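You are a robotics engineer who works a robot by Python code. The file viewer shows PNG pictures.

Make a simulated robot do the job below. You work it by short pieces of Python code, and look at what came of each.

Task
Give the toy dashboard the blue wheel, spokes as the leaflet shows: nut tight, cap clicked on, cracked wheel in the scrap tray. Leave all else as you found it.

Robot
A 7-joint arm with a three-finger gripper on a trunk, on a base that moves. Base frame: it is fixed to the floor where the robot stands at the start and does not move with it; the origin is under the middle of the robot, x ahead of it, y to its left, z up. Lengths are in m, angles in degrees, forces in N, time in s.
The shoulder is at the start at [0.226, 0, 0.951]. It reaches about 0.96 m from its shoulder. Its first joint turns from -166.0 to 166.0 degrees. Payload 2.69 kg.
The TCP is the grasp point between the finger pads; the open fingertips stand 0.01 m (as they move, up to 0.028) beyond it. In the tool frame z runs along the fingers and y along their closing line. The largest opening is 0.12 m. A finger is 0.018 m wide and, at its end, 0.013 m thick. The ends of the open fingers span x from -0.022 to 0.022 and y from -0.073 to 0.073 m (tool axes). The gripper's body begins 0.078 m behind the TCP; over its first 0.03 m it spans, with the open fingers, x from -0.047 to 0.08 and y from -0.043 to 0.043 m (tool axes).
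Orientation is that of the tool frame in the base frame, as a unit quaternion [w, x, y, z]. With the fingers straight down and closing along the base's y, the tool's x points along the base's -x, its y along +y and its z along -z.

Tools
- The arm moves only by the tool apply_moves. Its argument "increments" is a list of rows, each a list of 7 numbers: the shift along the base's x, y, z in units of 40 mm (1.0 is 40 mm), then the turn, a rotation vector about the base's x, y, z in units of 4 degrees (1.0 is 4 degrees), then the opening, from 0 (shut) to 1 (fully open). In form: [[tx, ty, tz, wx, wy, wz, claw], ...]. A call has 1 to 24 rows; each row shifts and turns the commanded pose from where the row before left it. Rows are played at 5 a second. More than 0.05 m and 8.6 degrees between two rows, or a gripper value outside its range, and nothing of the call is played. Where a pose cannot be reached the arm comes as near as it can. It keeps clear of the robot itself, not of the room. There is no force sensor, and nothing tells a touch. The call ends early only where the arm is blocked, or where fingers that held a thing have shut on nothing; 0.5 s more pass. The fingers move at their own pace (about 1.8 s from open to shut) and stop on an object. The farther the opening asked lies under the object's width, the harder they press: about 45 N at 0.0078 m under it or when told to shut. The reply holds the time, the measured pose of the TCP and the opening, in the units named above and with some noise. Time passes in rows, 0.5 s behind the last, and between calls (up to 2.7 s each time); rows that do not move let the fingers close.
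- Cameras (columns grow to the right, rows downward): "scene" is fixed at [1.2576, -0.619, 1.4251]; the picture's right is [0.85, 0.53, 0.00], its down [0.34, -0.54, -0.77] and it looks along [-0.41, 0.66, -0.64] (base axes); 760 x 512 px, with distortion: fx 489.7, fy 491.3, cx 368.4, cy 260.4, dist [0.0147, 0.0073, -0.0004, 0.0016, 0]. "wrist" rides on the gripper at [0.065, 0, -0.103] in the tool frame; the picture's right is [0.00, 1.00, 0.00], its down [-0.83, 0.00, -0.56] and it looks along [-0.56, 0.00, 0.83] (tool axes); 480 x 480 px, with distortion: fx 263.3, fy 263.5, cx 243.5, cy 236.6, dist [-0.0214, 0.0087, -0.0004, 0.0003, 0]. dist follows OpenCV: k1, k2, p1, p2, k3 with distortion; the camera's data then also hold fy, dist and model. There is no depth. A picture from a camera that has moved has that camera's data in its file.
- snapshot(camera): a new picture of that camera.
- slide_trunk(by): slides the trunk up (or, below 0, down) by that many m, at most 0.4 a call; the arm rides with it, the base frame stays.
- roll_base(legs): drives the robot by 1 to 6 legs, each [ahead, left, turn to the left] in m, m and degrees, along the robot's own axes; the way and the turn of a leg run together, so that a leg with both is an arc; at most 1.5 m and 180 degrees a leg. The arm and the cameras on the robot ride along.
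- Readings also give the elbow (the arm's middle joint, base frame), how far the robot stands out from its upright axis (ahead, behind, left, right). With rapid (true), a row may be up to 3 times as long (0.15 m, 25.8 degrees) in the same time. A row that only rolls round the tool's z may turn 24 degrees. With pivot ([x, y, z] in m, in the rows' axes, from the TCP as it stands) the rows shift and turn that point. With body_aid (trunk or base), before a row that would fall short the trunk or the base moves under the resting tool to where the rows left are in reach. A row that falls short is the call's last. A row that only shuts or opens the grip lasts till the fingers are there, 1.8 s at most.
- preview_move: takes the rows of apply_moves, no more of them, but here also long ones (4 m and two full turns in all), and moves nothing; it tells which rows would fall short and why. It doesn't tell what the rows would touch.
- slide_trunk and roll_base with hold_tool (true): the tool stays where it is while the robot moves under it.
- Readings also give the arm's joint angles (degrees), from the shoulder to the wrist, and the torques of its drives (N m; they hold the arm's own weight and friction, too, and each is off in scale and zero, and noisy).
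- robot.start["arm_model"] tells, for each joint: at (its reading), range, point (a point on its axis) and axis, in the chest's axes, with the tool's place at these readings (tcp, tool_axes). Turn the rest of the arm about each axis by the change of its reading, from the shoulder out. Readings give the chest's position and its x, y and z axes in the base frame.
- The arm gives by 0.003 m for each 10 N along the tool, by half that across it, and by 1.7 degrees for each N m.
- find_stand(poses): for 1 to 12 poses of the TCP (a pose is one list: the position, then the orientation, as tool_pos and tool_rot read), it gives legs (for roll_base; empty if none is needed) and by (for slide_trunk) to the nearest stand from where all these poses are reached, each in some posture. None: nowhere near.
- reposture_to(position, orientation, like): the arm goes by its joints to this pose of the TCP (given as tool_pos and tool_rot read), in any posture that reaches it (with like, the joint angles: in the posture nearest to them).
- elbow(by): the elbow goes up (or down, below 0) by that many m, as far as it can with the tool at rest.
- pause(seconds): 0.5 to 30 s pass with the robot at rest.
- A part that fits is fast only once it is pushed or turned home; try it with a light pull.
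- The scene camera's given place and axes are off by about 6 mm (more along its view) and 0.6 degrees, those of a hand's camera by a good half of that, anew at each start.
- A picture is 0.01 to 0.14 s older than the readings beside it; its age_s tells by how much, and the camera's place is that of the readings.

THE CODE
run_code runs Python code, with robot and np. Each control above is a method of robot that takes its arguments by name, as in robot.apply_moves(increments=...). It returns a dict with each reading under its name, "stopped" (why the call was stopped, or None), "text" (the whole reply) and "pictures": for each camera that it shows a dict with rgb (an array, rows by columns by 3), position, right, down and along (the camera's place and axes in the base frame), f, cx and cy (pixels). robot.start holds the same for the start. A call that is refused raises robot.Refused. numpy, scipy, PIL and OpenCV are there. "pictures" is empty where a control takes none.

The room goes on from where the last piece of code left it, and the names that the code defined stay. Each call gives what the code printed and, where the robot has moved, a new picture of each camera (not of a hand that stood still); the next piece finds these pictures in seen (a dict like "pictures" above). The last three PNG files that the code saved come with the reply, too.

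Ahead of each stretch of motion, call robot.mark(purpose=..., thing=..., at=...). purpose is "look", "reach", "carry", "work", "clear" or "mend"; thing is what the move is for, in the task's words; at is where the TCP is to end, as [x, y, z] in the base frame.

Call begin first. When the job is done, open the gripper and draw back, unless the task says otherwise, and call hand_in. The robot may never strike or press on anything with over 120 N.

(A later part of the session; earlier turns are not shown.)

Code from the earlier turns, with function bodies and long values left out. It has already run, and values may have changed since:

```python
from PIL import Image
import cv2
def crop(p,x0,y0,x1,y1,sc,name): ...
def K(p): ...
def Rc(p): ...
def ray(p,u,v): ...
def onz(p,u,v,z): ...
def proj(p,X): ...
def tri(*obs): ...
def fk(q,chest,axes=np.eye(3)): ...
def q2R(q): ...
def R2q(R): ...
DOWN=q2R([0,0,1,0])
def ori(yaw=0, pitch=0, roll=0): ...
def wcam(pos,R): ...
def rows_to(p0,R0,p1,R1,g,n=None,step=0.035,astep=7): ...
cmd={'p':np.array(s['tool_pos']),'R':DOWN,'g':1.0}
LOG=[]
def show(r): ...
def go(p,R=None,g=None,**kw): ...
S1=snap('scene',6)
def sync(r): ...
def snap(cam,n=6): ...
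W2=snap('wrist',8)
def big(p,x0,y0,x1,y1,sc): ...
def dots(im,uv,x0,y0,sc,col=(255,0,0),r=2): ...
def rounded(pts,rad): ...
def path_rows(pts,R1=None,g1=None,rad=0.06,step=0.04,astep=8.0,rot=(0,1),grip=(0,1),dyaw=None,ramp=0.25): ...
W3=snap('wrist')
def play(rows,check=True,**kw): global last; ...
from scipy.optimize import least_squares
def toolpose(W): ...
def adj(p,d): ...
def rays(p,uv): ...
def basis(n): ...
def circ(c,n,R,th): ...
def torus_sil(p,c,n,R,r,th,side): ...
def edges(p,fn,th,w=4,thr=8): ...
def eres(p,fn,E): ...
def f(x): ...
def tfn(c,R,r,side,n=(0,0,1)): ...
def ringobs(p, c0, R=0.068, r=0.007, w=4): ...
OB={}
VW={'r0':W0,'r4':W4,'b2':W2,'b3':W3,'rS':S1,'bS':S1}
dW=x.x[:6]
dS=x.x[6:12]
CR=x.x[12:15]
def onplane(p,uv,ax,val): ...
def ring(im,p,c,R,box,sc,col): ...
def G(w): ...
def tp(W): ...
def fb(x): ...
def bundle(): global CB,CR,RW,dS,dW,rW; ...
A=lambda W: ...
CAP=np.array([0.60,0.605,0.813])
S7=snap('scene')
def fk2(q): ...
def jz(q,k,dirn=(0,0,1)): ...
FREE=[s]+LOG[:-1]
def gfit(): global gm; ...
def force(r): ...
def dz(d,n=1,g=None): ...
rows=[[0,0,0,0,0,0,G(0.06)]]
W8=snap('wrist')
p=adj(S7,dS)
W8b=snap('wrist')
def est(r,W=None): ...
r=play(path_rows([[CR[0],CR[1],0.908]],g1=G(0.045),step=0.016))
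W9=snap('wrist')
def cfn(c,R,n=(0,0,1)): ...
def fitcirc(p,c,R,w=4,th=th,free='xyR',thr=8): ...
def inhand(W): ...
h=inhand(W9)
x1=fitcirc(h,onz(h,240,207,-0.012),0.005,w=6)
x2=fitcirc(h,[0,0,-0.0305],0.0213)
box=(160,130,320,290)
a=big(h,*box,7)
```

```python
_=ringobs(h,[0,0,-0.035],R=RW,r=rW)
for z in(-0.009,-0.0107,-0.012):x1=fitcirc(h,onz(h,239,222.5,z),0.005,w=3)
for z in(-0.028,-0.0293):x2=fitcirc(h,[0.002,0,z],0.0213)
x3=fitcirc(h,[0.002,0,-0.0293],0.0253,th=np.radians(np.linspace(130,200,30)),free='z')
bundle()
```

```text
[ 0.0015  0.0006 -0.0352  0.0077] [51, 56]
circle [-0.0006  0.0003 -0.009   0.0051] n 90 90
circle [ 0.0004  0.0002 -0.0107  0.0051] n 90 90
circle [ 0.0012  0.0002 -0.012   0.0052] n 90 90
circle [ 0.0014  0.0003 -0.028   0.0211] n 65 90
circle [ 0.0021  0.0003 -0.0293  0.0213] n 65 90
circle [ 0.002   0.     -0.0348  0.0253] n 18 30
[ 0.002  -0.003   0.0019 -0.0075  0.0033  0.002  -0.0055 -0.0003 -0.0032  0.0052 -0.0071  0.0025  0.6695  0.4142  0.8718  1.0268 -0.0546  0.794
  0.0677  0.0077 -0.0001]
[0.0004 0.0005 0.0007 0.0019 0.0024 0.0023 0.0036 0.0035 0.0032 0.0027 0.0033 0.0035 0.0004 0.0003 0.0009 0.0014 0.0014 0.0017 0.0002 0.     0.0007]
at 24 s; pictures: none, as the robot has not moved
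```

```python
cmd['p']=np.array([0.6706,0.4138,0.9066])
NZ=0.909
r=play(rows_to(cmd['p'],cmd['R'],[0.6695,0.4143,NZ],cmd['R'],G(0.045),n=2)+[[0,0,0,0,0,0,G(0.016)]]);force(r);est(r)
W10=snap('wrist')
def roll(deg,rate=18):
    n=int(np.ceil(abs(deg)/rate))+1;v=np.ones(n);v[0]=v[-1]=0.5;v=v/v.sum()*deg
    return [[0,0,0,0,0,a/4,cmd['g']] for a in v]
robot.mark(purpose='work',thing='nut',at=[0.6695,0.4143,NZ])
r=play(roll(100));force(r)
W11=snap('wrist');est(r,W11)
h=inhand(W11);_=ringobs(h,[0,0,-0.037],R=RW,r=rW);x1=fitcirc(h,[0,0,-0.015],0.0051,w=3)
h=inhand(W10);_=ringobs(h,[0,0,-0.037],R=RW,r=rW);x1=fitcirc(h,[0,0,-0.015],0.0051,w=3)
S11=snap('scene')
Image.fromarray(np.hstack([big(S7,340,100,460,200,6),big(S11,340,100,460,200,6)])).save('b.png')
Image.fromarray(np.hstack([big(W10,170,140,310,280,5),big(W11,170,140,310,280,5)])).save('a.png')
```

```text
stopped None | t 26.0 pos [0.6691, 0.4151, 0.9089] rot [-0.003, 0.924, -0.382, 0.003] gap 0.0283
 q [-11.2, 109.8, -89.2, 103.5, -71.0, 86.1, 159.3] 
 tau [-0.1, 15.04, 8.93, -2.56, 0.39, 0.19, -0.16] elbow [0.7857, 0.0714, 1.1576] chest [0.3597, -0.0298, 1.0351]
 err mm [-0.4  0.8 -0.1] deg [ 0.19 -0.45  0.08]
torque resid [-0.09 -0.2   0.84] upward force on tool N 0.8
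est [0.669  0.415  0.9092] minus cmd mm [-0.5  0.7  0.2]
stopped None | t 27.8 pos [0.6707, 0.4137, 0.9097] rot [-0.003, 0.887, 0.461, 0.001] gap 0.0283
 q [-11.6, 100.9, -82.2, 103.5, -77.6, 94.6, 61.4] 
 tau [-0.98, 15.4, 10.28, -1.95, -0.16, -0.8, -0.13] elbow [0.7991, 0.0771, 1.1073] chest [0.3598, -0.0301, 1.0344]
 err mm [ 1.2 -0.6  0.7] deg [ 0.36  0.06 -0.08]
torque resid [-0.26  0.82  0.32] upward force on tool N -0.9
est [0.6696 0.4131 0.9096] minus cmd mm [ 0.1 -1.2  0.6]
[-0.0009  0.0002 -0.038   0.0078] [58, 66]
circle [-0.0009 -0.0001 -0.015   0.0052] n 90 90
[-0.0009  0.0003 -0.0377  0.0077] [45, 55]
circle [-0.0009 -0.0002 -0.015   0.0052] n 90 90
at 28 s; pictures: scene, wrist, b.png, a.png
```

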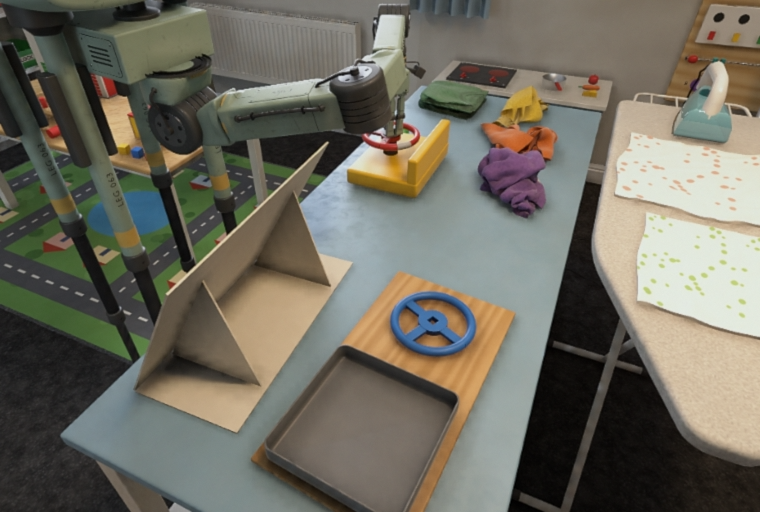

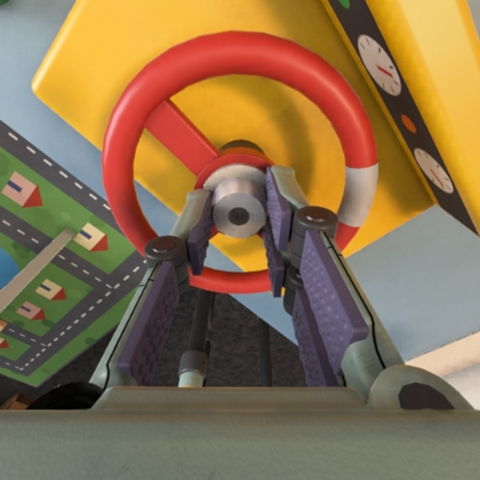

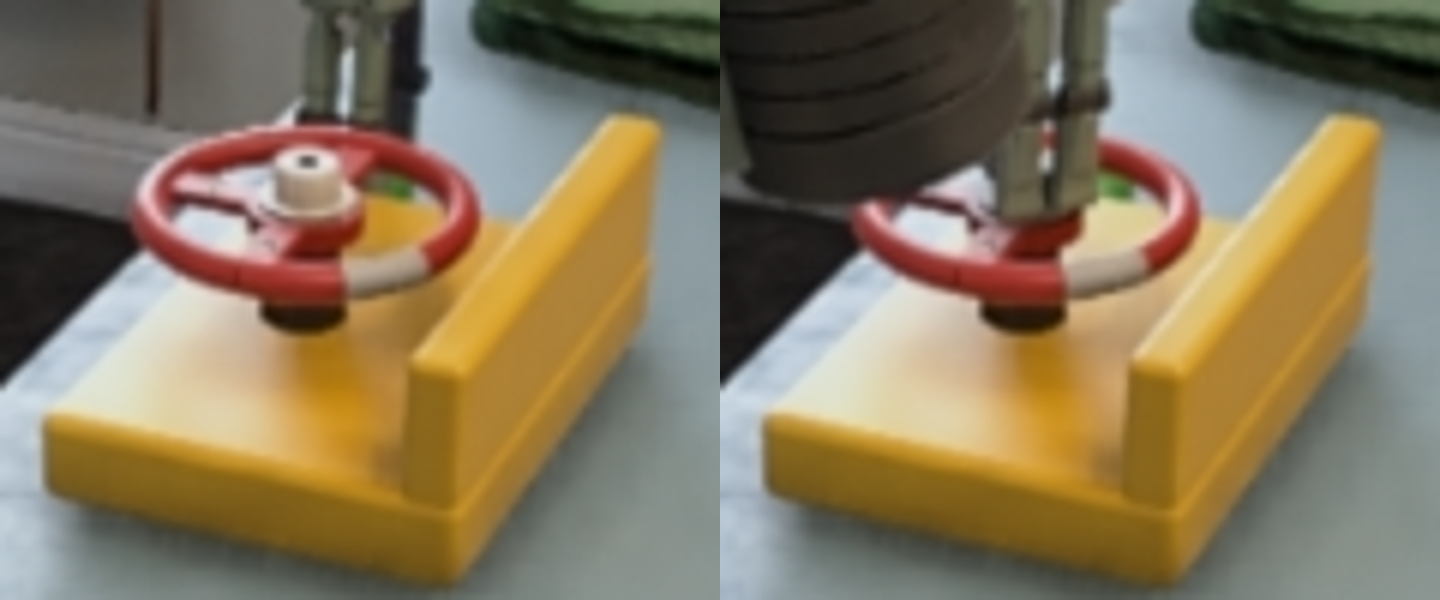

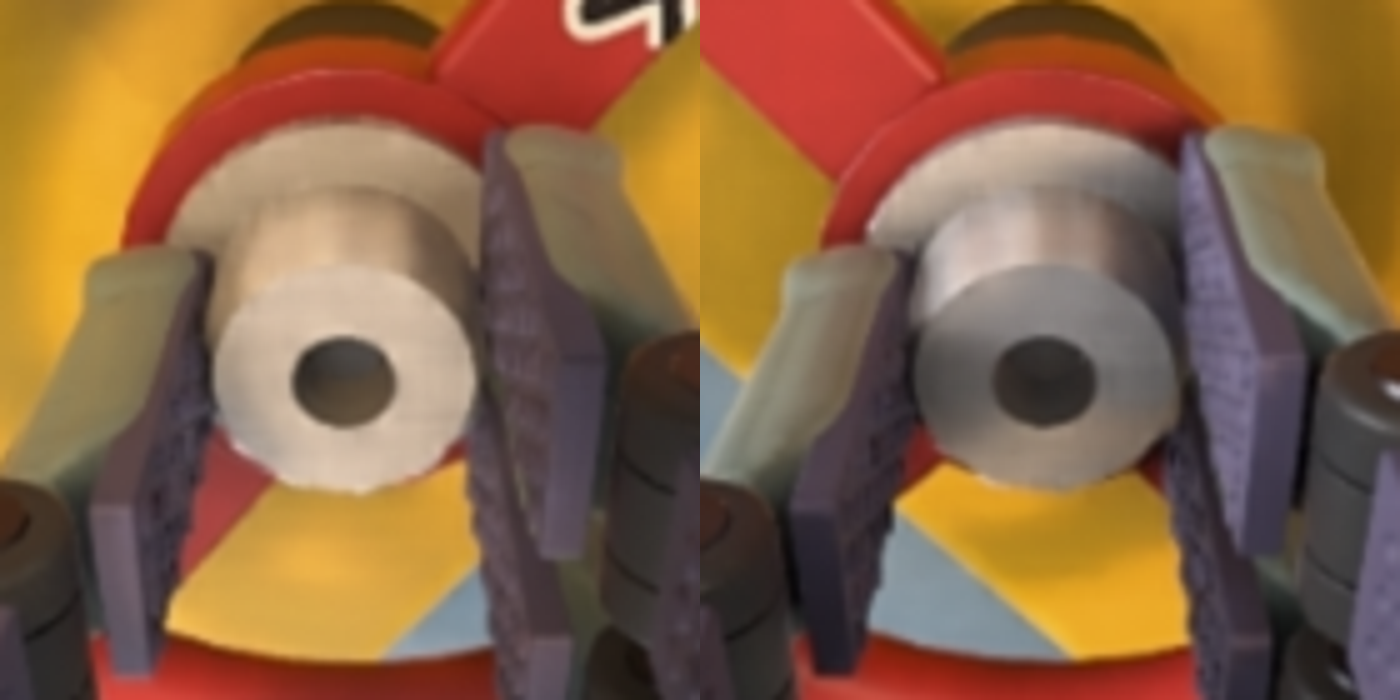

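```python
LC=tri((A(W3),89.5+498/4,-.5+722/4),(A(W2),432.5,47.5),(adj(S1,dS),327.5,142.5));print('leaflet corner',LC);LC=LC[0]
def shift(Sa,Sb,box):
    x0,y0,x1,y1=box;g=lambda S:cv2.cvtColor(S['rgb'][y0:y1,x0:x1],cv2.COLOR_RGB2GRAY).astype(np.float32)
    return np.round(cv2.phaseCorrelate(g(Sa),g(Sb),cv2.createHanningWindow((x1-x0,y1-y0),cv2.CV_32F))[0],2)
print('stand shift px',shift(S1,S11,(300,236,364,300)))
r=robot.elbow(by=0.13);show(r);force(r);last=r
r=play(roll(110));force(r)
W12=snap('wrist');est(r,W12);print('elbow to leaflet',np.linalg.norm(LC-r['elbow']))
h=inhand(W12);_=ringobs(h,[0,0,-0.038],R=RW,r=rW);x1=fitcirc(h,[0,0,-0.015],0.0051,w=3)
Image.fromarray(np.hstack([big(W10,170,140,310,280,5),big(W12,170,140,310,280,5)])).save('a.png')
```

```text
leaflet corner (array([0.7675, 0.0146, 1.0423]), [0.0003, 0.0009, 0.0009])
stand shift px [ 0.02 -0.02]
stopped None | t 28.9 pos [0.6707, 0.4138, 0.9097] rot [-0.003, 0.887, 0.461, 0.001] gap 0.0283
 q [-12.0, 122.7, -99.9, 103.5, -59.3, 74.1, 53.4] 
 tau [-1.99, 12.89, 8.19, -3.43, 0.7, -0.67, -0.09] elbow [0.7507, 0.0689, 1.2256] chest [0.3594, -0.03, 1.0347]
torque resid [-1.39  0.22  1.48] upward force on tool N 2.7
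stopped None | t 30.9 pos [0.6719, 0.4132, 0.9096] rot [0.001, 0.131, 0.991, -0.001] gap 0.0283
 q [-11.7, 102.6, -83.6, 102.9, -76.2, 93.4, -49.1] 
 tau [-1.99, 13.91, 9.68, 0.04, 1.3, -0.93, -0.14] elbow [0.7965, 0.0769, 1.116] chest [0.3598, -0.03, 1.0346]
 err mm [ 2.4 -1.1  0.6] deg [-0.13 -0.1  -0.06]
torque resid [-1.74  0.25  2.52] upward force on tool N 2.6
est [0.6711 0.4139 0.9099] minus cmd mm [ 1.6 -0.4  0.9]
elbow to leaflet 0.10079541448641997
[-0.0009  0.0001 -0.0385  0.0077] [68, 52]
circle [-0.001  -0.0001 -0.015   0.0053] n 86 90
at 31 s; pictures: scene, wrist, a.png
```

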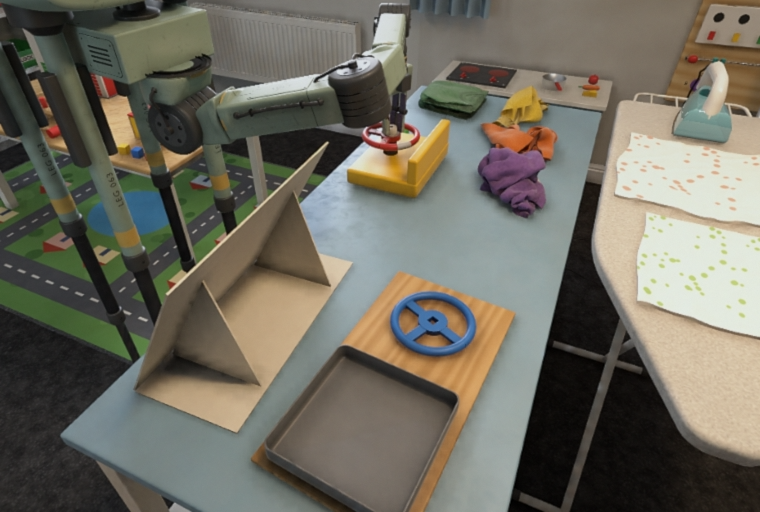

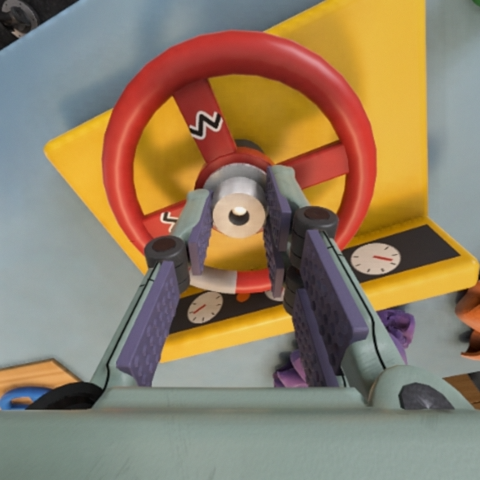

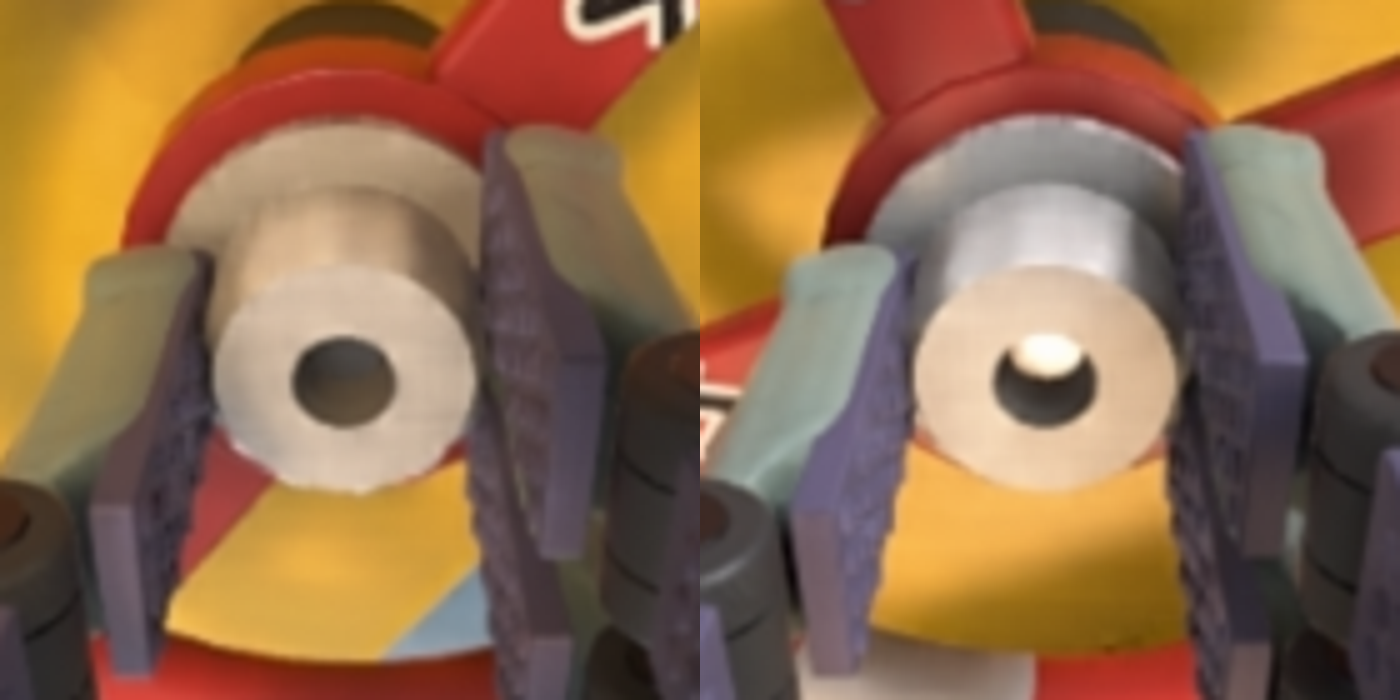

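```python
S12=snap('scene');p=adj(S12,dS);box=(130,20,430,180);a=big(p,*box,5)
pts,ax=fk2(last['joint angles']);Ax=np.array(last['chest axes']).T;pts=pts@Ax.T+last['chest position'];ax=ax@Ax.T
print(pts,ax[3],ax[2])
dots(a,proj(p,pts),box[0],box[1],5,(255,0,0),4);dots(a,proj(p,LC),box[0],box[1],5,(0,0,255),4)
tt=np.linspace(0,2*np.pi,50)
for l in(-0.035,0.035):dots(a,proj(p,circ(pts[3]+ax[3]*l,ax[3],0.045,tt)),box[0],box[1],5,(255,255,0),1)
for l in(0.2,0.28):dots(a,proj(p,circ(pts[1]+ax[2]*l,ax[2],0.04,tt)),box[0],box[1],5,(0,255,255),1)
Image.fromarray(a).save('a.png')
print(shift(S1,S12,(300,236,364,300)),shift(S1,S12,(380,160,444,200)))
```

```text
[[ 0.4598 -0.0298  1.1346]
 [ 0.4598 -0.0297  1.0346]
 [ 0.5629 -0.0082  1.0581]
 [ 0.7957  0.0765  1.1169]
 [ 0.7766  0.1945  1.1319]
 [ 0.67    0.4145  1.1459]
 [ 0.67    0.4143  1.0759]
 [ 0.67    0.414   0.9105]] [-0.1891 -0.1536  0.9699] [0.9552 0.2002 0.218 ]
[0.03 0.03] [-0.12  0.  ]
at 31 s; pictures: a.png
```

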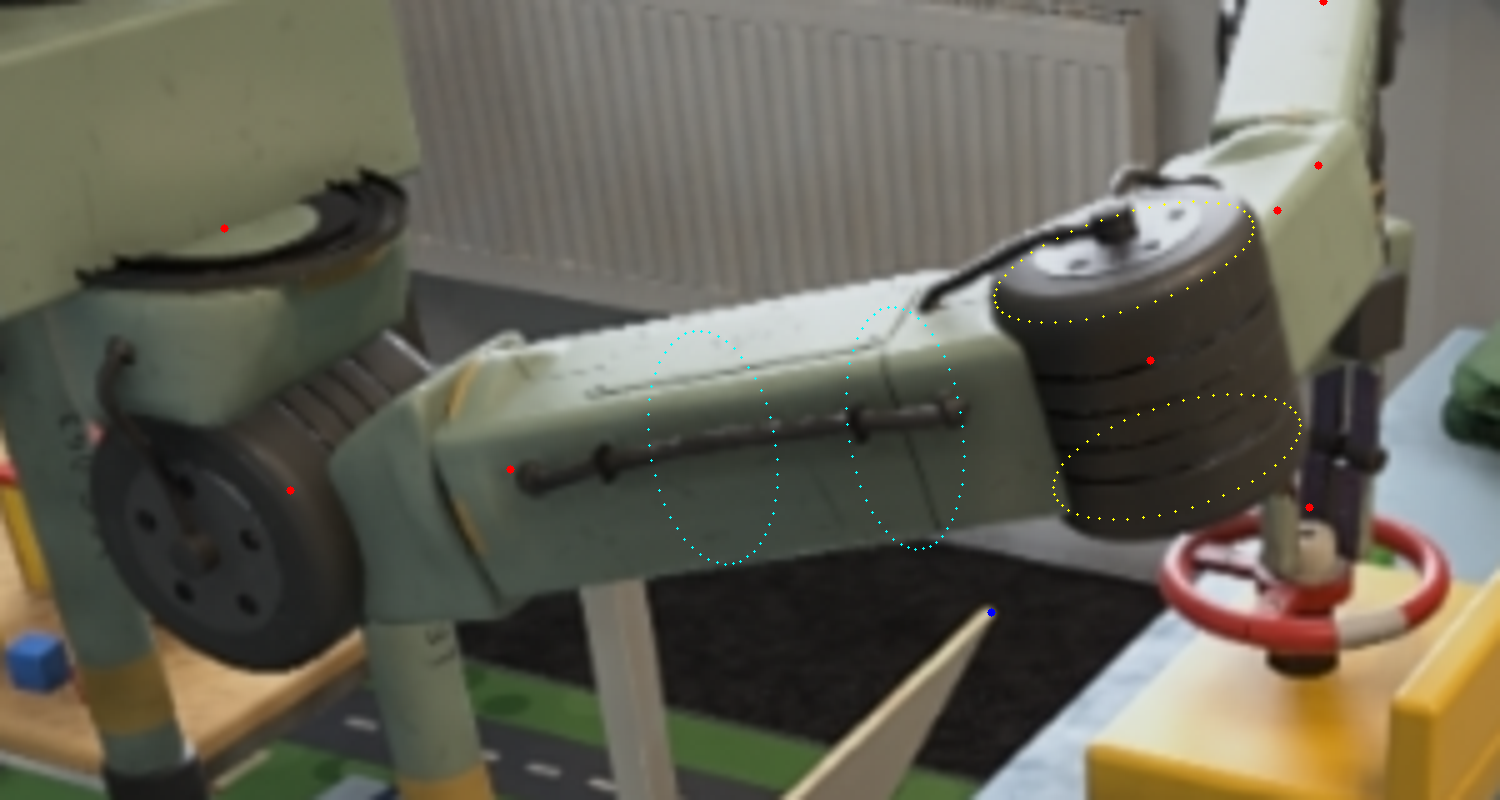

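```python
r=robot.elbow(by=0.11);last=r
r=play([[0.0004/0.04,0.0003/0.04,0.0012/0.04,0,0,6/4,cmd['g']]]+roll(108));force(r)
W13=snap('wrist');est(r,W13);print('elbow to leaflet',np.linalg.norm(LC-r['elbow']))
h=inhand(W13);_=ringobs(h,[0,0,-0.039],R=RW,r=rW);x1=fitcirc(h,[0,0,-0.015],0.0051,w=3)
r=dz(0.0025);force(r)
W14=snap('wrist');est(r,W14)
h=inhand(W14);_=ringobs(h,[0,0,-0.039],R=RW,r=rW);x1=fitcirc(h,[0,0,-0.015],0.0051,w=3)
Image.fromarray(np.hstack([big(W13,170,140,310,280,5),big(W14,170,140,310,280,5)])).save('a.png')
S14=snap('scene');print(shift(S1,S14,(300,236,364,300)),shift(S1,S14,(380,160,444,200)))
```

```text
stopped None | t 34.1 pos [0.6696, 0.4154, 0.9102] rot [-0.002, 0.762, -0.648, 0.003] gap 0.0283
 q [-12.0, 102.3, -83.2, 103.0, -76.7, 94.0, -162.9] 
 tau [0.07, 15.27, 9.4, -2.72, -0.02, 0.13, -0.2] elbow [0.7926, 0.0797, 1.115] chest [0.3597, -0.0299, 1.0342]
 err mm [-0.3  0.8  0. ] deg [-0.05 -0.41  0.24]
torque resid [-0.38 -0.03 -0.28] upward force on tool N 0.4
est [0.6693 0.4146 0.9105] minus cmd mm [-0.6  0.   0.3]
elbow to leaflet 0.10079338348053705
[-0.0009  0.0001 -0.0389  0.0077] [58, 52]
circle [-0.0009 -0.0001 -0.015   0.0052] n 90 90
stopped None | t 34.5 pos [0.6696, 0.4154, 0.9102] rot [0.0, 0.761, -0.649, 0.002] gap 0.0283
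 q [-11.9, 102.3, -83.1, 103.0, -76.7, 94.0, -162.8] 
 tau [0.77, 17.43, 11.64, -2.64, -0.03, 0.0, -0.08] elbow [0.7926, 0.0797, 1.115] chest [0.3609, -0.029, 1.0342]
 err mm [-0.3  0.8 -2.5] deg [-0.15 -0.17  0.08]
torque resid [ 1.78  2.21 -0.19] upward force on tool N -5.8
est [0.6699 0.4149 0.9106] minus cmd mm [-0.   0.3 -2.1]
[-0.0009  0.0001 -0.0388  0.0077] [56, 56]
circle [-0.0009 -0.0001 -0.015   0.0052] n 90 90
[0.06 0.1 ] [-0.33 -0.18]
at 35 s; pictures: scene, wrist, a.png
```

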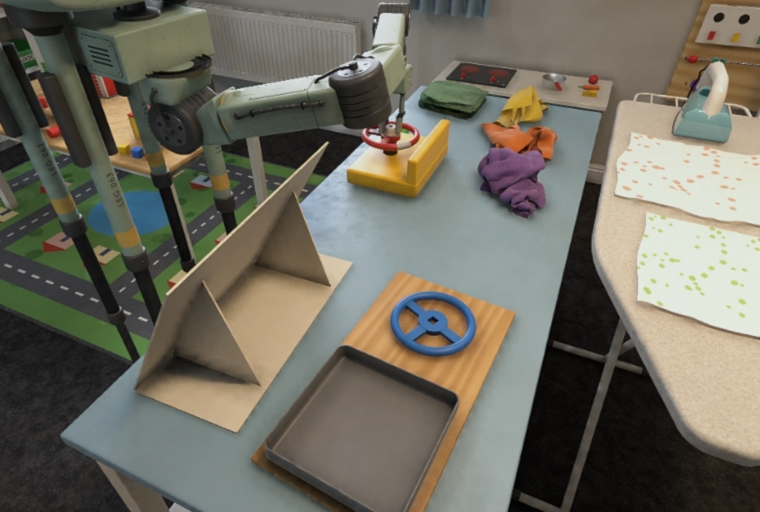

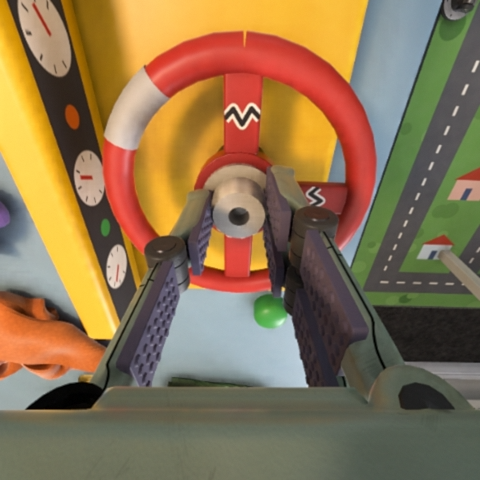

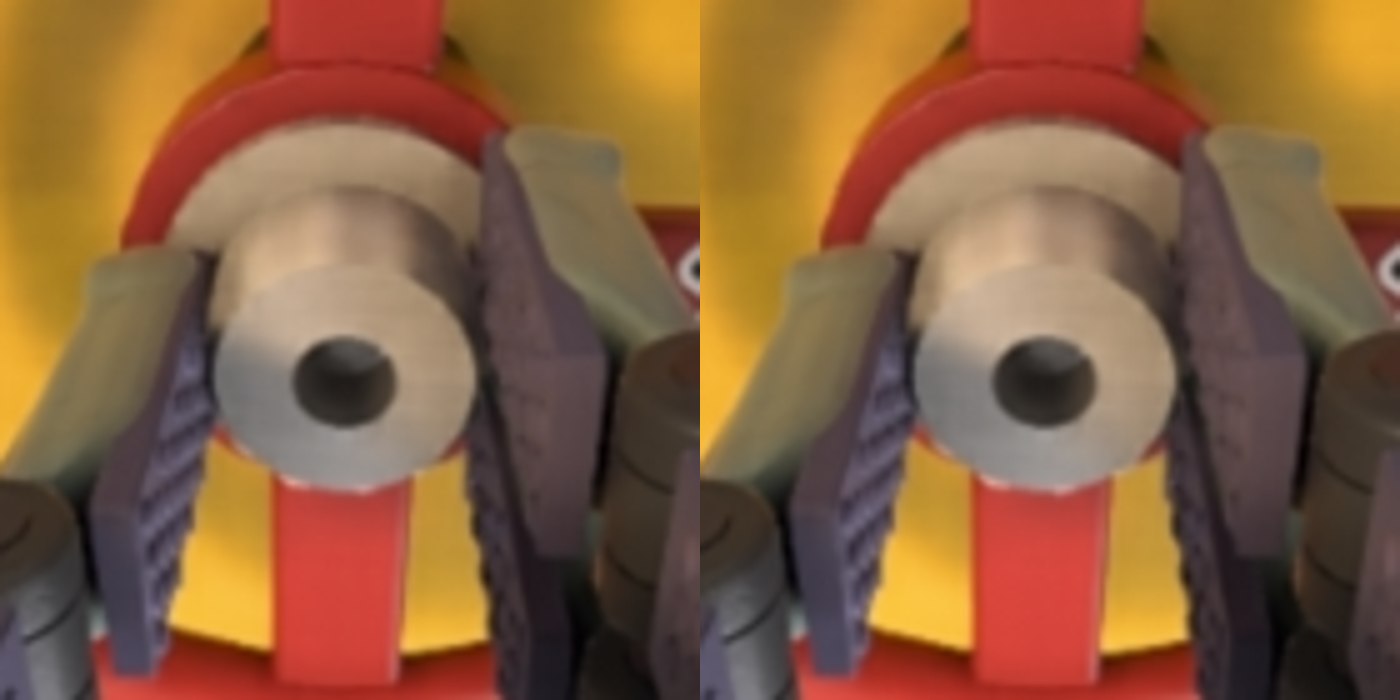

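```python
robot.mark(purpose='work',thing='nut',at=[0.6697,0.4145,0.910])
r=play([[-0.0002/0.04,-0.0001/0.04,-0.0025/0.04,0,0,0,cmd['g']],[0,0,0,0,0,0,G(0.042)]]);
r=play(roll(-324,23));force(r);FREE.append(r)
W15=snap('wrist');est(r,W15);print('elbow to leaflet',np.linalg.norm(LC-r['elbow']))
h=inhand(W15);_=ringobs(h,[0,0,-0.039],R=RW,r=rW);x1=fitcirc(h,[0,0,-0.015],0.0051,w=4)
```

```text
stopped None | t 35.4 pos [0.6694, 0.4141, 0.9107] rot [0.0, 0.761, -0.649, 0.002] gap 0.0423
 q [-11.9, 102.3, -83.1, 103.2, -76.7, 93.9, -162.7] 
 tau [0.07, 15.73, 9.43, -2.57, -0.05, -0.08, -0.12] elbow [0.797, 0.0789, 1.1155] chest [0.3607, -0.0292, 1.0343]
 err mm [-0.3 -0.4  0.5] deg [-0.15 -0.17  0.08]
stopped None | t 39.0 pos [0.6681, 0.4161, 0.9107] rot [-0.002, 0.922, -0.386, 0.003] gap 0.0423
 q [-11.3, 111.5, -90.4, 103.3, -69.4, 84.8, 159.1] 
 tau [-0.13, 14.65, 8.92, -3.9, -0.05, -0.04, -0.2] elbow [0.7835, 0.0762, 1.1688] chest [0.3607, -0.0292, 1.0345]
 err mm [-1.6  1.6  0.5] deg [ 0.08 -0.41 -0.43]
torque resid [-0.38 -0.1  -0.29] upward force on tool N 0.5
est [0.6686 0.4154 0.9101] minus cmd mm [-1.1  0.9 -0.1]
elbow to leaflet 0.14164388179337303
[-0.0009  0.0001 -0.0382  0.0077] [51, 59]
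circle [-0.0005 -0.0002 -0.015   0.0053] n 90 90
at 39 s; pictures: scene, wrist
```

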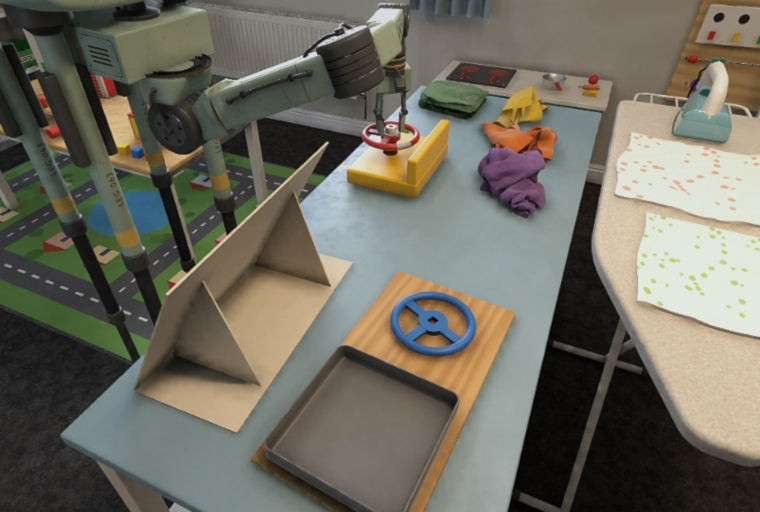

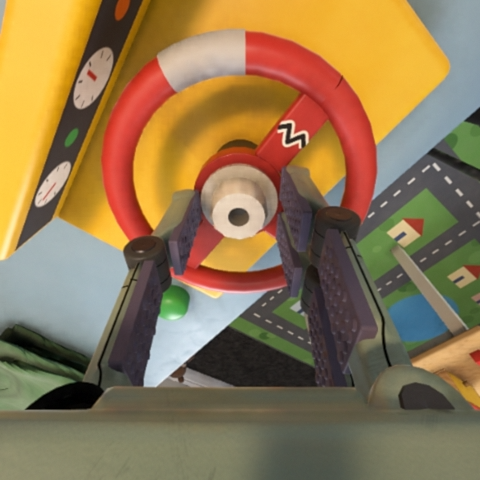

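```python
r=play([[0,0,0,0,0,0,G(0.016)]]+[[0,0,0.0009/0.04,0,0,5/4,G(0.016)]]*2+roll(98));tot=108
def nutstate(r):
    F=force(r);W=snap('wrist',3);h=inhand(W);_=ringobs(h,[0,0,-0.0395],R=RW,r=rW);print('elbow',r['elbow'],np.linalg.norm(LC-r['elbow']));return F
F=nutstate(r)
while F<-1.7 and tot<320 and r['elbow'][2]>1.095:
    r=play([[0,0,0.0004/0.04,0,0,6/4,cmd['g']]]+roll(102));tot+=108;F=nutstate(r)
print(tot,cmd['p'])
```

```text
stopped None | t 42.0 pos [0.6685, 0.4167, 0.9113] rot [-0.005, 0.853, 0.523, -0.002] gap 0.0423
 q [-11.6, 102.0, -82.8, 103.0, -76.5, 93.8, 53.1] 
 tau [-0.36, 15.64, 9.28, -2.36, -0.18, -0.06, -0.1] elbow [0.7981, 0.0756, 1.111] chest [0.3608, -0.0292, 1.0344]
 err mm [-1.2  2.2 -0.7] deg [0.37 0.49 0.03]
torque resid [-0.01 -0.17  0.05] upward force on tool N 0.3
[ 0.0004  0.0011 -0.0401  0.0077] [61, 68]
elbow [0.7981, 0.0756, 1.111] 0.0968622396591842
108 [0.6697 0.4145 0.912 ]
at 42 s; pictures: scene, wrist
```

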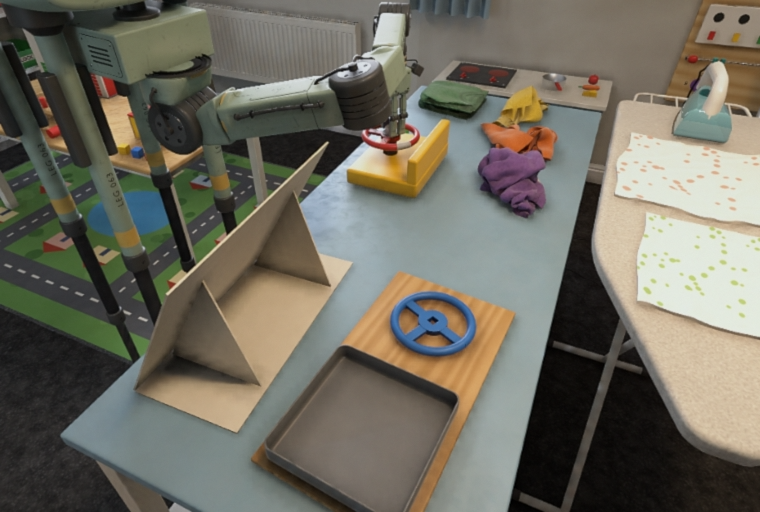

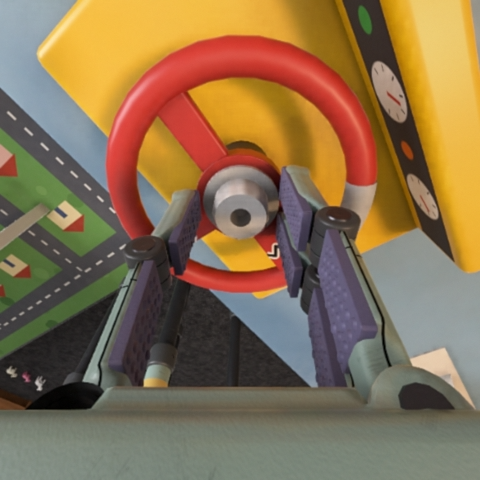

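```python
def roll(deg,g,rate=18):
    n=int(np.ceil(abs(deg)/rate))+1;v=np.ones(n);v[0]=v[-1]=0.5;v=v/v.sum()*deg
    return [[0,0,0,0,0,a/4,g] for a in v]
gN=G(0.016)
robot.mark(purpose='mend',thing='nut',at=[0.67,0.4139,0.9105])
r=play([[0.0003/0.04,-0.0006/0.04,-0.0015/0.04,0,0,0,cmd['g']],[0,0,0,0,0,0,gN]]);nutstate(r)
robot.mark(purpose='work',thing='nut',at=[0.67,0.4139,0.913])
r=play([[0,0,0.0011/0.04,0,0,5/4,gN]]*2+roll(98,gN));tot=108
F=nutstate(r)
if F<-1.7 and r['elbow'][2]>1.095:
    r=play([[0,0,0.0004/0.04,0,0,6/4,gN]]+roll(104,gN));tot+=110;F=nutstate(r)
print(tot,cmd['p'])
```

```text
stopped None | t 43.1 pos [0.67, 0.4142, 0.9105] rot [-0.005, 0.853, 0.522, -0.002] gap 0.0285
 q [-11.5, 101.9, -82.9, 103.2, -76.5, 93.7, 53.2] 
 tau [0.67, 15.46, 9.67, -2.41, -0.2, 0.05, -0.12] elbow [0.7982, 0.0754, 1.1132] chest [0.3607, -0.0292, 1.0344]
 err mm [ 0.   0.3 -0. ] deg [ 0.37  0.49 -0.07]
torque resid [-0.17  0.22 -0.01] upward force on tool N -0.1
[-0.0001  0.0007 -0.0391  0.0077] [59, 64]
elbow [0.7982, 0.0754, 1.1132] 0.09834289367717772
stopped None | t 45.3 pos [0.6701, 0.4141, 0.911] rot [-0.002, 0.079, 0.997, -0.005] gap 0.0285
 q [-12.5, 98.4, -80.2, 102.7, -79.2, 97.9, -54.0] 
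 tau [-0.2, 17.37, 12.31, -2.36, -0.53, -0.68, -0.13] elbow [0.8001, 0.0796, 1.0919] chest [0.3609, -0.0292, 1.0347]
 err mm [ 0.1  0.2 -1.7] deg [-0.55  0.27 -0.06]
torque resid [ 1.46  2.83 -0.43] upward force on tool N -6.4
[-0.0001  0.0008 -0.0394  0.0077] [67, 53]
elbow [0.8001, 0.0796, 1.0919] 0.08804459581408518
108 [0.67   0.4139 0.9127]
at 45 s; pictures: scene, wrist
```

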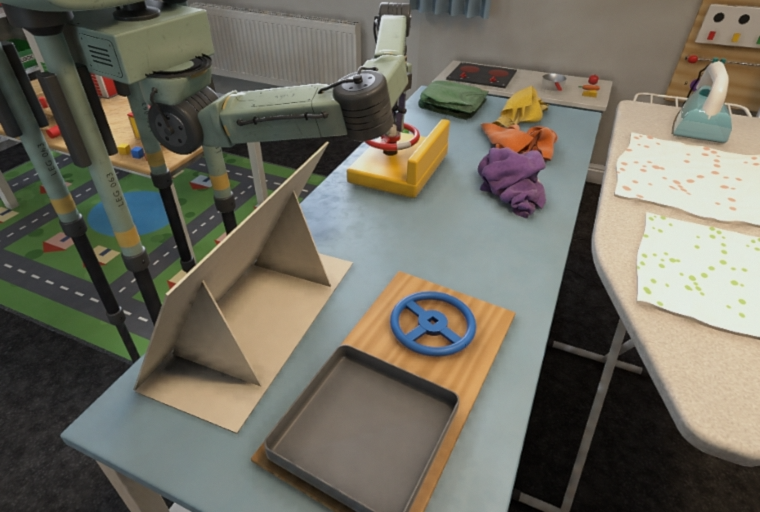

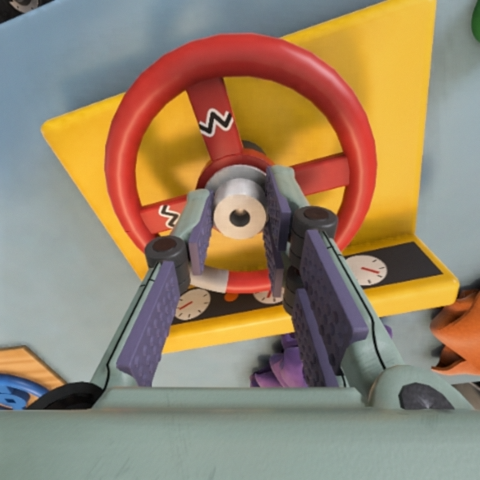

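```python
S16=snap('scene');print(shift(S1,S16,(300,236,364,300)),shift(S1,S16,(300,138,340,178)))
r=robot.elbow(by=0.12);last=r;print(r['joint angles'])
r=play(roll(112,gN));tot+=112;F=nutstate(r)
print(tot,cmd['p'])
```

```text
[ 0.06 -0.08] [0.22 0.07]
[-12.2, 121.0, -98.4, 102.8, -60.5, 76.6, -61.7]
stopped None | t 48.5 pos [0.6694, 0.4147, 0.9112] rot [-0.002, 0.784, -0.621, 0.001] gap 0.0285
 q [-11.8, 101.6, -82.6, 103.3, -77.3, 94.4, -166.6] 
 tau [1.08, 16.46, 10.76, -2.89, -0.28, 0.65, -0.14] elbow [0.7967, 0.0767, 1.1126] chest [0.3601, -0.0296, 1.0344]
 err mm [-0.6  0.8 -1.5] deg [ 0.11 -0.23  0.24]
torque resid [ 0.81  1.31 -0.53] upward force on tool N -3.3
[-0.0002  0.0007 -0.0399  0.0078] [48, 53]
elbow [0.7967, 0.0767, 1.1126] 0.09826809220463135
220 [0.67   0.4139 0.9127]
at 48 s; pictures: scene, wrist
```

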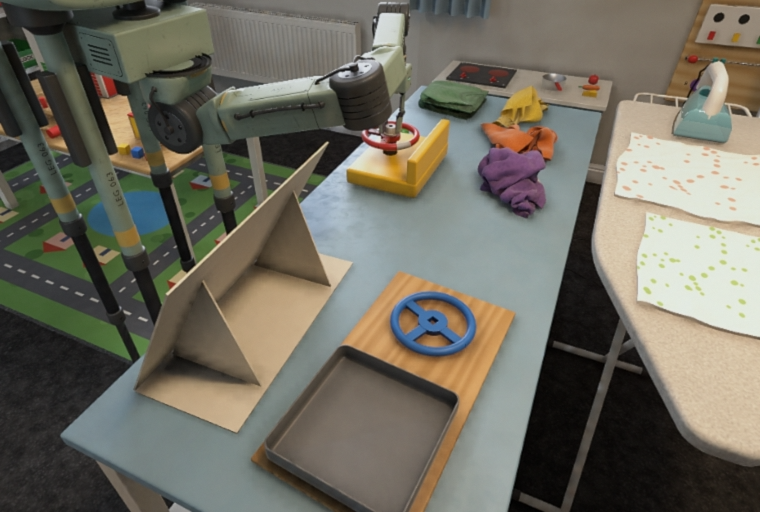

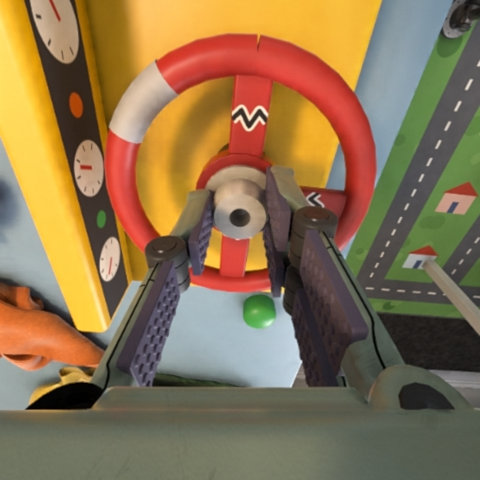

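```python
gO=G(0.042)
r=play([[-0.0003/0.04,0.0002/0.04,-0.0013/0.04,0,0,0,gN],[0,0,0,0,0,0,gO]]+roll(-120,gO,23))
if r['elbow'][2]>1.09:
    r=play(roll(-208,gO,23));force(r)
    W17=snap('wrist');h=inhand(W17);_=ringobs(h,[0,0,-0.039],R=RW,r=rW);x1=fitcirc(h,[0,0,-0.015],0.0051,w=4)
```

```text
stopped None | t 51.0 pos [0.6688, 0.415, 0.9121] rot [0.0, 0.15, 0.989, -0.002] gap 0.0422
 q [-11.5, 108.6, -88.1, 102.8, -71.3, 87.8, -48.3] 
 tau [0.38, 15.49, 8.91, -3.45, 0.0, -0.15, -0.16] elbow [0.7856, 0.0754, 1.1489] chest [0.3598, -0.0298, 1.0339]
 err mm [-0.9  0.9  0.7] deg [-0.23  0.03 -0.25]
stopped None | t 53.6 pos [0.6676, 0.4136, 0.9115] rot [-0.002, 0.923, -0.384, 0.001] gap 0.0422
 q [-11.1, 110.0, -89.0, 103.5, -70.6, 86.3, 159.4] 
 tau [-0.46, 14.73, 8.99, -3.82, 0.03, -0.11, -0.17] elbow [0.7844, 0.0716, 1.1559] chest [0.3597, -0.0288, 1.0334]
 err mm [-2.1 -0.5  0.1] deg [ 0.17 -0.19 -0.18]
torque resid [-0.36 -0.12 -0.39] upward force on tool N 0.4
[-0.0003 -0.0006 -0.0396  0.0077] [46, 58]
circle [-0.     -0.0009 -0.015   0.0052] n 90 90
at 54 s; pictures: scene, wrist
```

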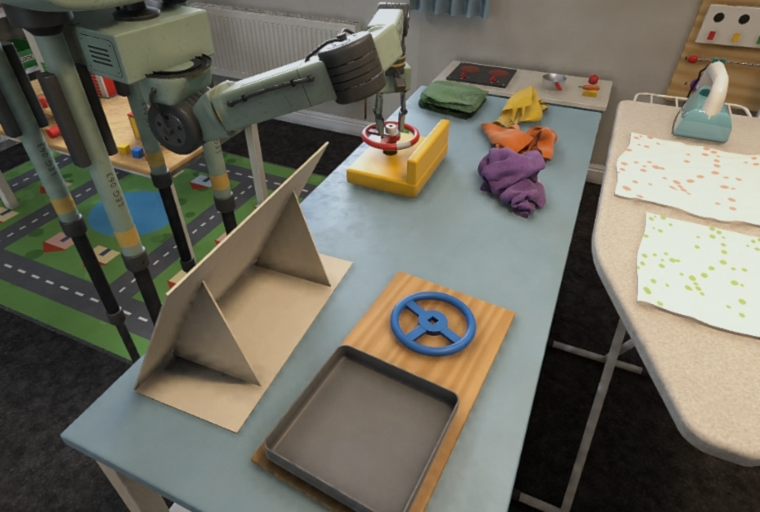

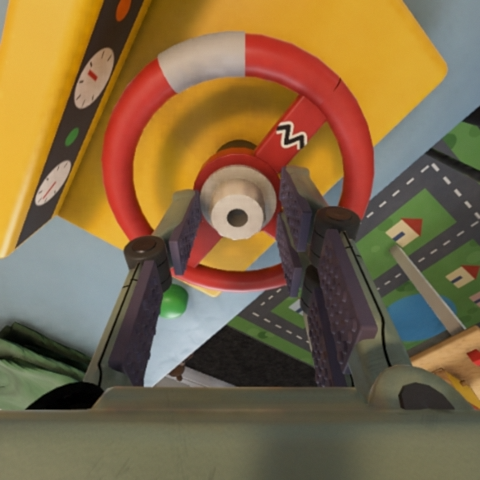

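```python
r=play([[0.0005/0.04,0.0005/0.04,0,0,0,0,gO],[0,0,0,0,0,0,gN]]+[[0,0,0.0011/0.04,0,0,5/4,gN]]*2+roll(98,gN));tot=108
F=nutstate(r)
while F<-1.7 and tot<320 and r['elbow'][2]>1.088:
    r=play([[0,0,0.0004/0.04,0,0,6/4,gN]]+roll(103,gN));tot+=109;F=nutstate(r)
print(tot,cmd['p'])
S18=snap('scene');print(shift(S1,S18,(300,236,364,300)),shift(S1,S18,(380,160,444,200)))
```

```text
stopped None | t 56.7 pos [0.669, 0.4153, 0.9107] rot [-0.002, 0.853, 0.522, -0.001] gap 0.0289
 q [-11.8, 101.2, -82.1, 103.1, -77.2, 94.7, 53.4] 
 tau [1.5, 17.06, 11.4, -2.72, -0.3, 0.76, -0.16] elbow [0.7968, 0.0808, 1.1061] chest [0.3606, -0.0287, 1.0333]
 err mm [-1.2  0.7 -2.9] deg [ 0.14  0.22 -0.07]
torque resid [ 1.38  1.94 -0.41] upward force on tool N -4.9
[ 0.001   0.0006 -0.0398  0.0077] [61, 63]
elbow [0.7968, 0.0808, 1.1061] 0.0965221987312523
stopped None | t 58.6 pos [0.6686, 0.4141, 0.912] rot [-0.005, 0.067, 0.998, -0.001] gap 0.0289
 q [-12.5, 97.6, -79.2, 102.8, -79.6, 98.6, -55.3] 
 tau [1.04, 17.66, 12.13, -2.92, -1.04, -0.15, -0.13] elbow [0.799, 0.082, 1.0881] chest [0.3606, -0.029, 1.0333]
 err mm [-1.6 -0.5 -2. ] deg [-0.07  0.58  0.32]
torque resid [ 1.73  2.65 -1.08] upward force on tool N -6.6
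[ 0.001   0.0006 -0.0403  0.0077] [70, 55]
elbow [0.799, 0.082, 1.0881] 0.08738687516375775
stopped None | t 60.5 pos [0.669, 0.4137, 0.9131] rot [0.001, 0.771, -0.637, 0.004] gap 0.0289
 q [-12.7, 97.6, -79.3, 103.0, -80.2, 99.0, -163.7] 
 tau [0.67, 17.7, 12.14, -2.21, -0.51, -0.09, -0.15] elbow [0.8008, 0.0844, 1.089] chest [0.3616, -0.0286, 1.0337]
 err mm [-1.2 -0.9 -1.3] deg [-0.38 -0.28 -0.13]
torque resid [ 1.78  2.67 -0.37] upward force on tool N -6.6
[ 0.001   0.0005 -0.0406  0.0078] [54, 47]
elbow [0.8008, 0.0844, 1.089] 0.09036415558937698
326 [0.6702 0.4146 0.9144]
[0.01 0.03] [-0.49 -0.28]
at 60 s; pictures: scene, wrist
```

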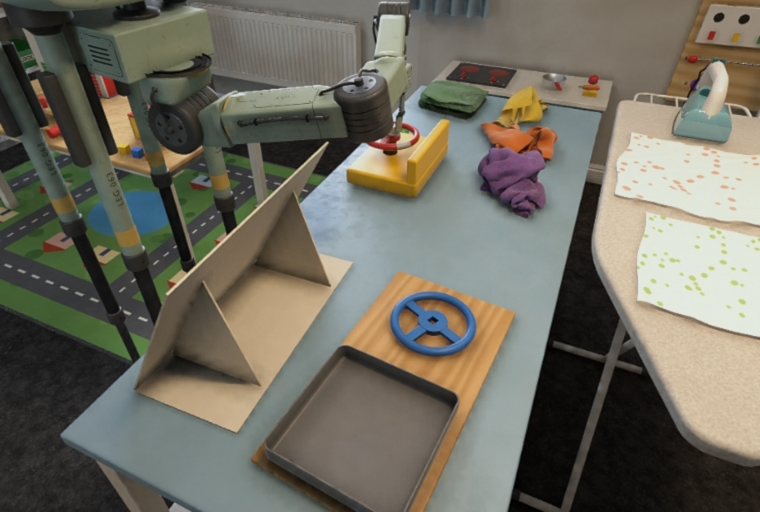

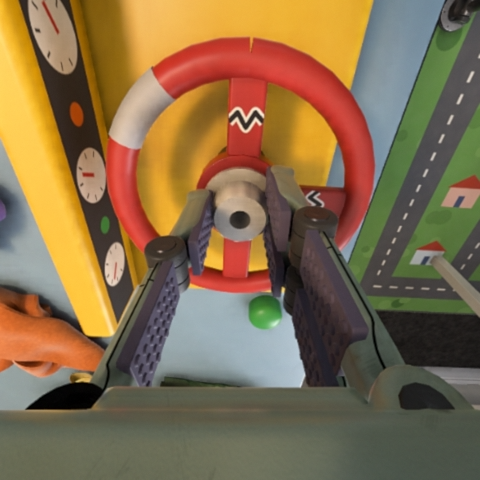

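```python
r=play([[-0.0007/0.04,-0.0002/0.04,-0.0018/0.04,0,0,0,gN],[0,0,0,0,0,0,gO]])
r=robot.elbow(by=0.03)
r=play(roll(-327,gO,23.5));force(r)
W19=snap('wrist');h=inhand(W19);_=ringobs(h,[0,0,-0.040],R=RW,r=rW);x1=fitcirc(h,[0,0,-0.015],0.0051,w=4);est(r,W19)
Image.fromarray(np.hstack([big(W15,170,140,310,280,5),big(W19,170,140,310,280,5)])).save('a.png')
```

```text
stopped None | t 61.1 pos [0.6709, 0.4144, 0.9123] rot [0.001, 0.771, -0.637, 0.003] gap 0.0424
 q [-12.8, 97.5, -79.4, 102.8, -80.3, 99.0, -163.8] 
 tau [0.42, 15.35, 9.34, -1.34, -0.15, -0.15, -0.1] elbow [0.8008, 0.0844, 1.089] chest [0.3614, -0.0289, 1.0339]
 err mm [ 1.4 -0.  -0.3] deg [-0.31 -0.19 -0.13]
stopped None | t 65.2 pos [0.6691, 0.4149, 0.9126] rot [-0.002, 0.92, -0.393, 0.002] gap 0.0424
 q [-11.2, 113.5, -91.6, 103.3, -67.7, 83.3, 159.3] 
 tau [0.38, 15.01, 9.26, -4.27, -0.03, 0.01, -0.19] elbow [0.776, 0.0726, 1.1743] chest [0.3595, -0.0286, 1.0333]
 err mm [-0.4  0.5  0. ] deg [ 0.12 -0.3  -0.26]
torque resid [ 0.14  0.38 -0.41] upward force on tool N -1.0
[-0.0002 -0.0002 -0.0406  0.0077] [45, 57]
circle [ 0.0002 -0.0006 -0.015   0.0052] n 90 90
est [0.6682 0.4147 0.912 ] minus cmd mm [-1.3  0.3 -0.6]
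at 65 s; pictures: scene, wrist, a.png
```

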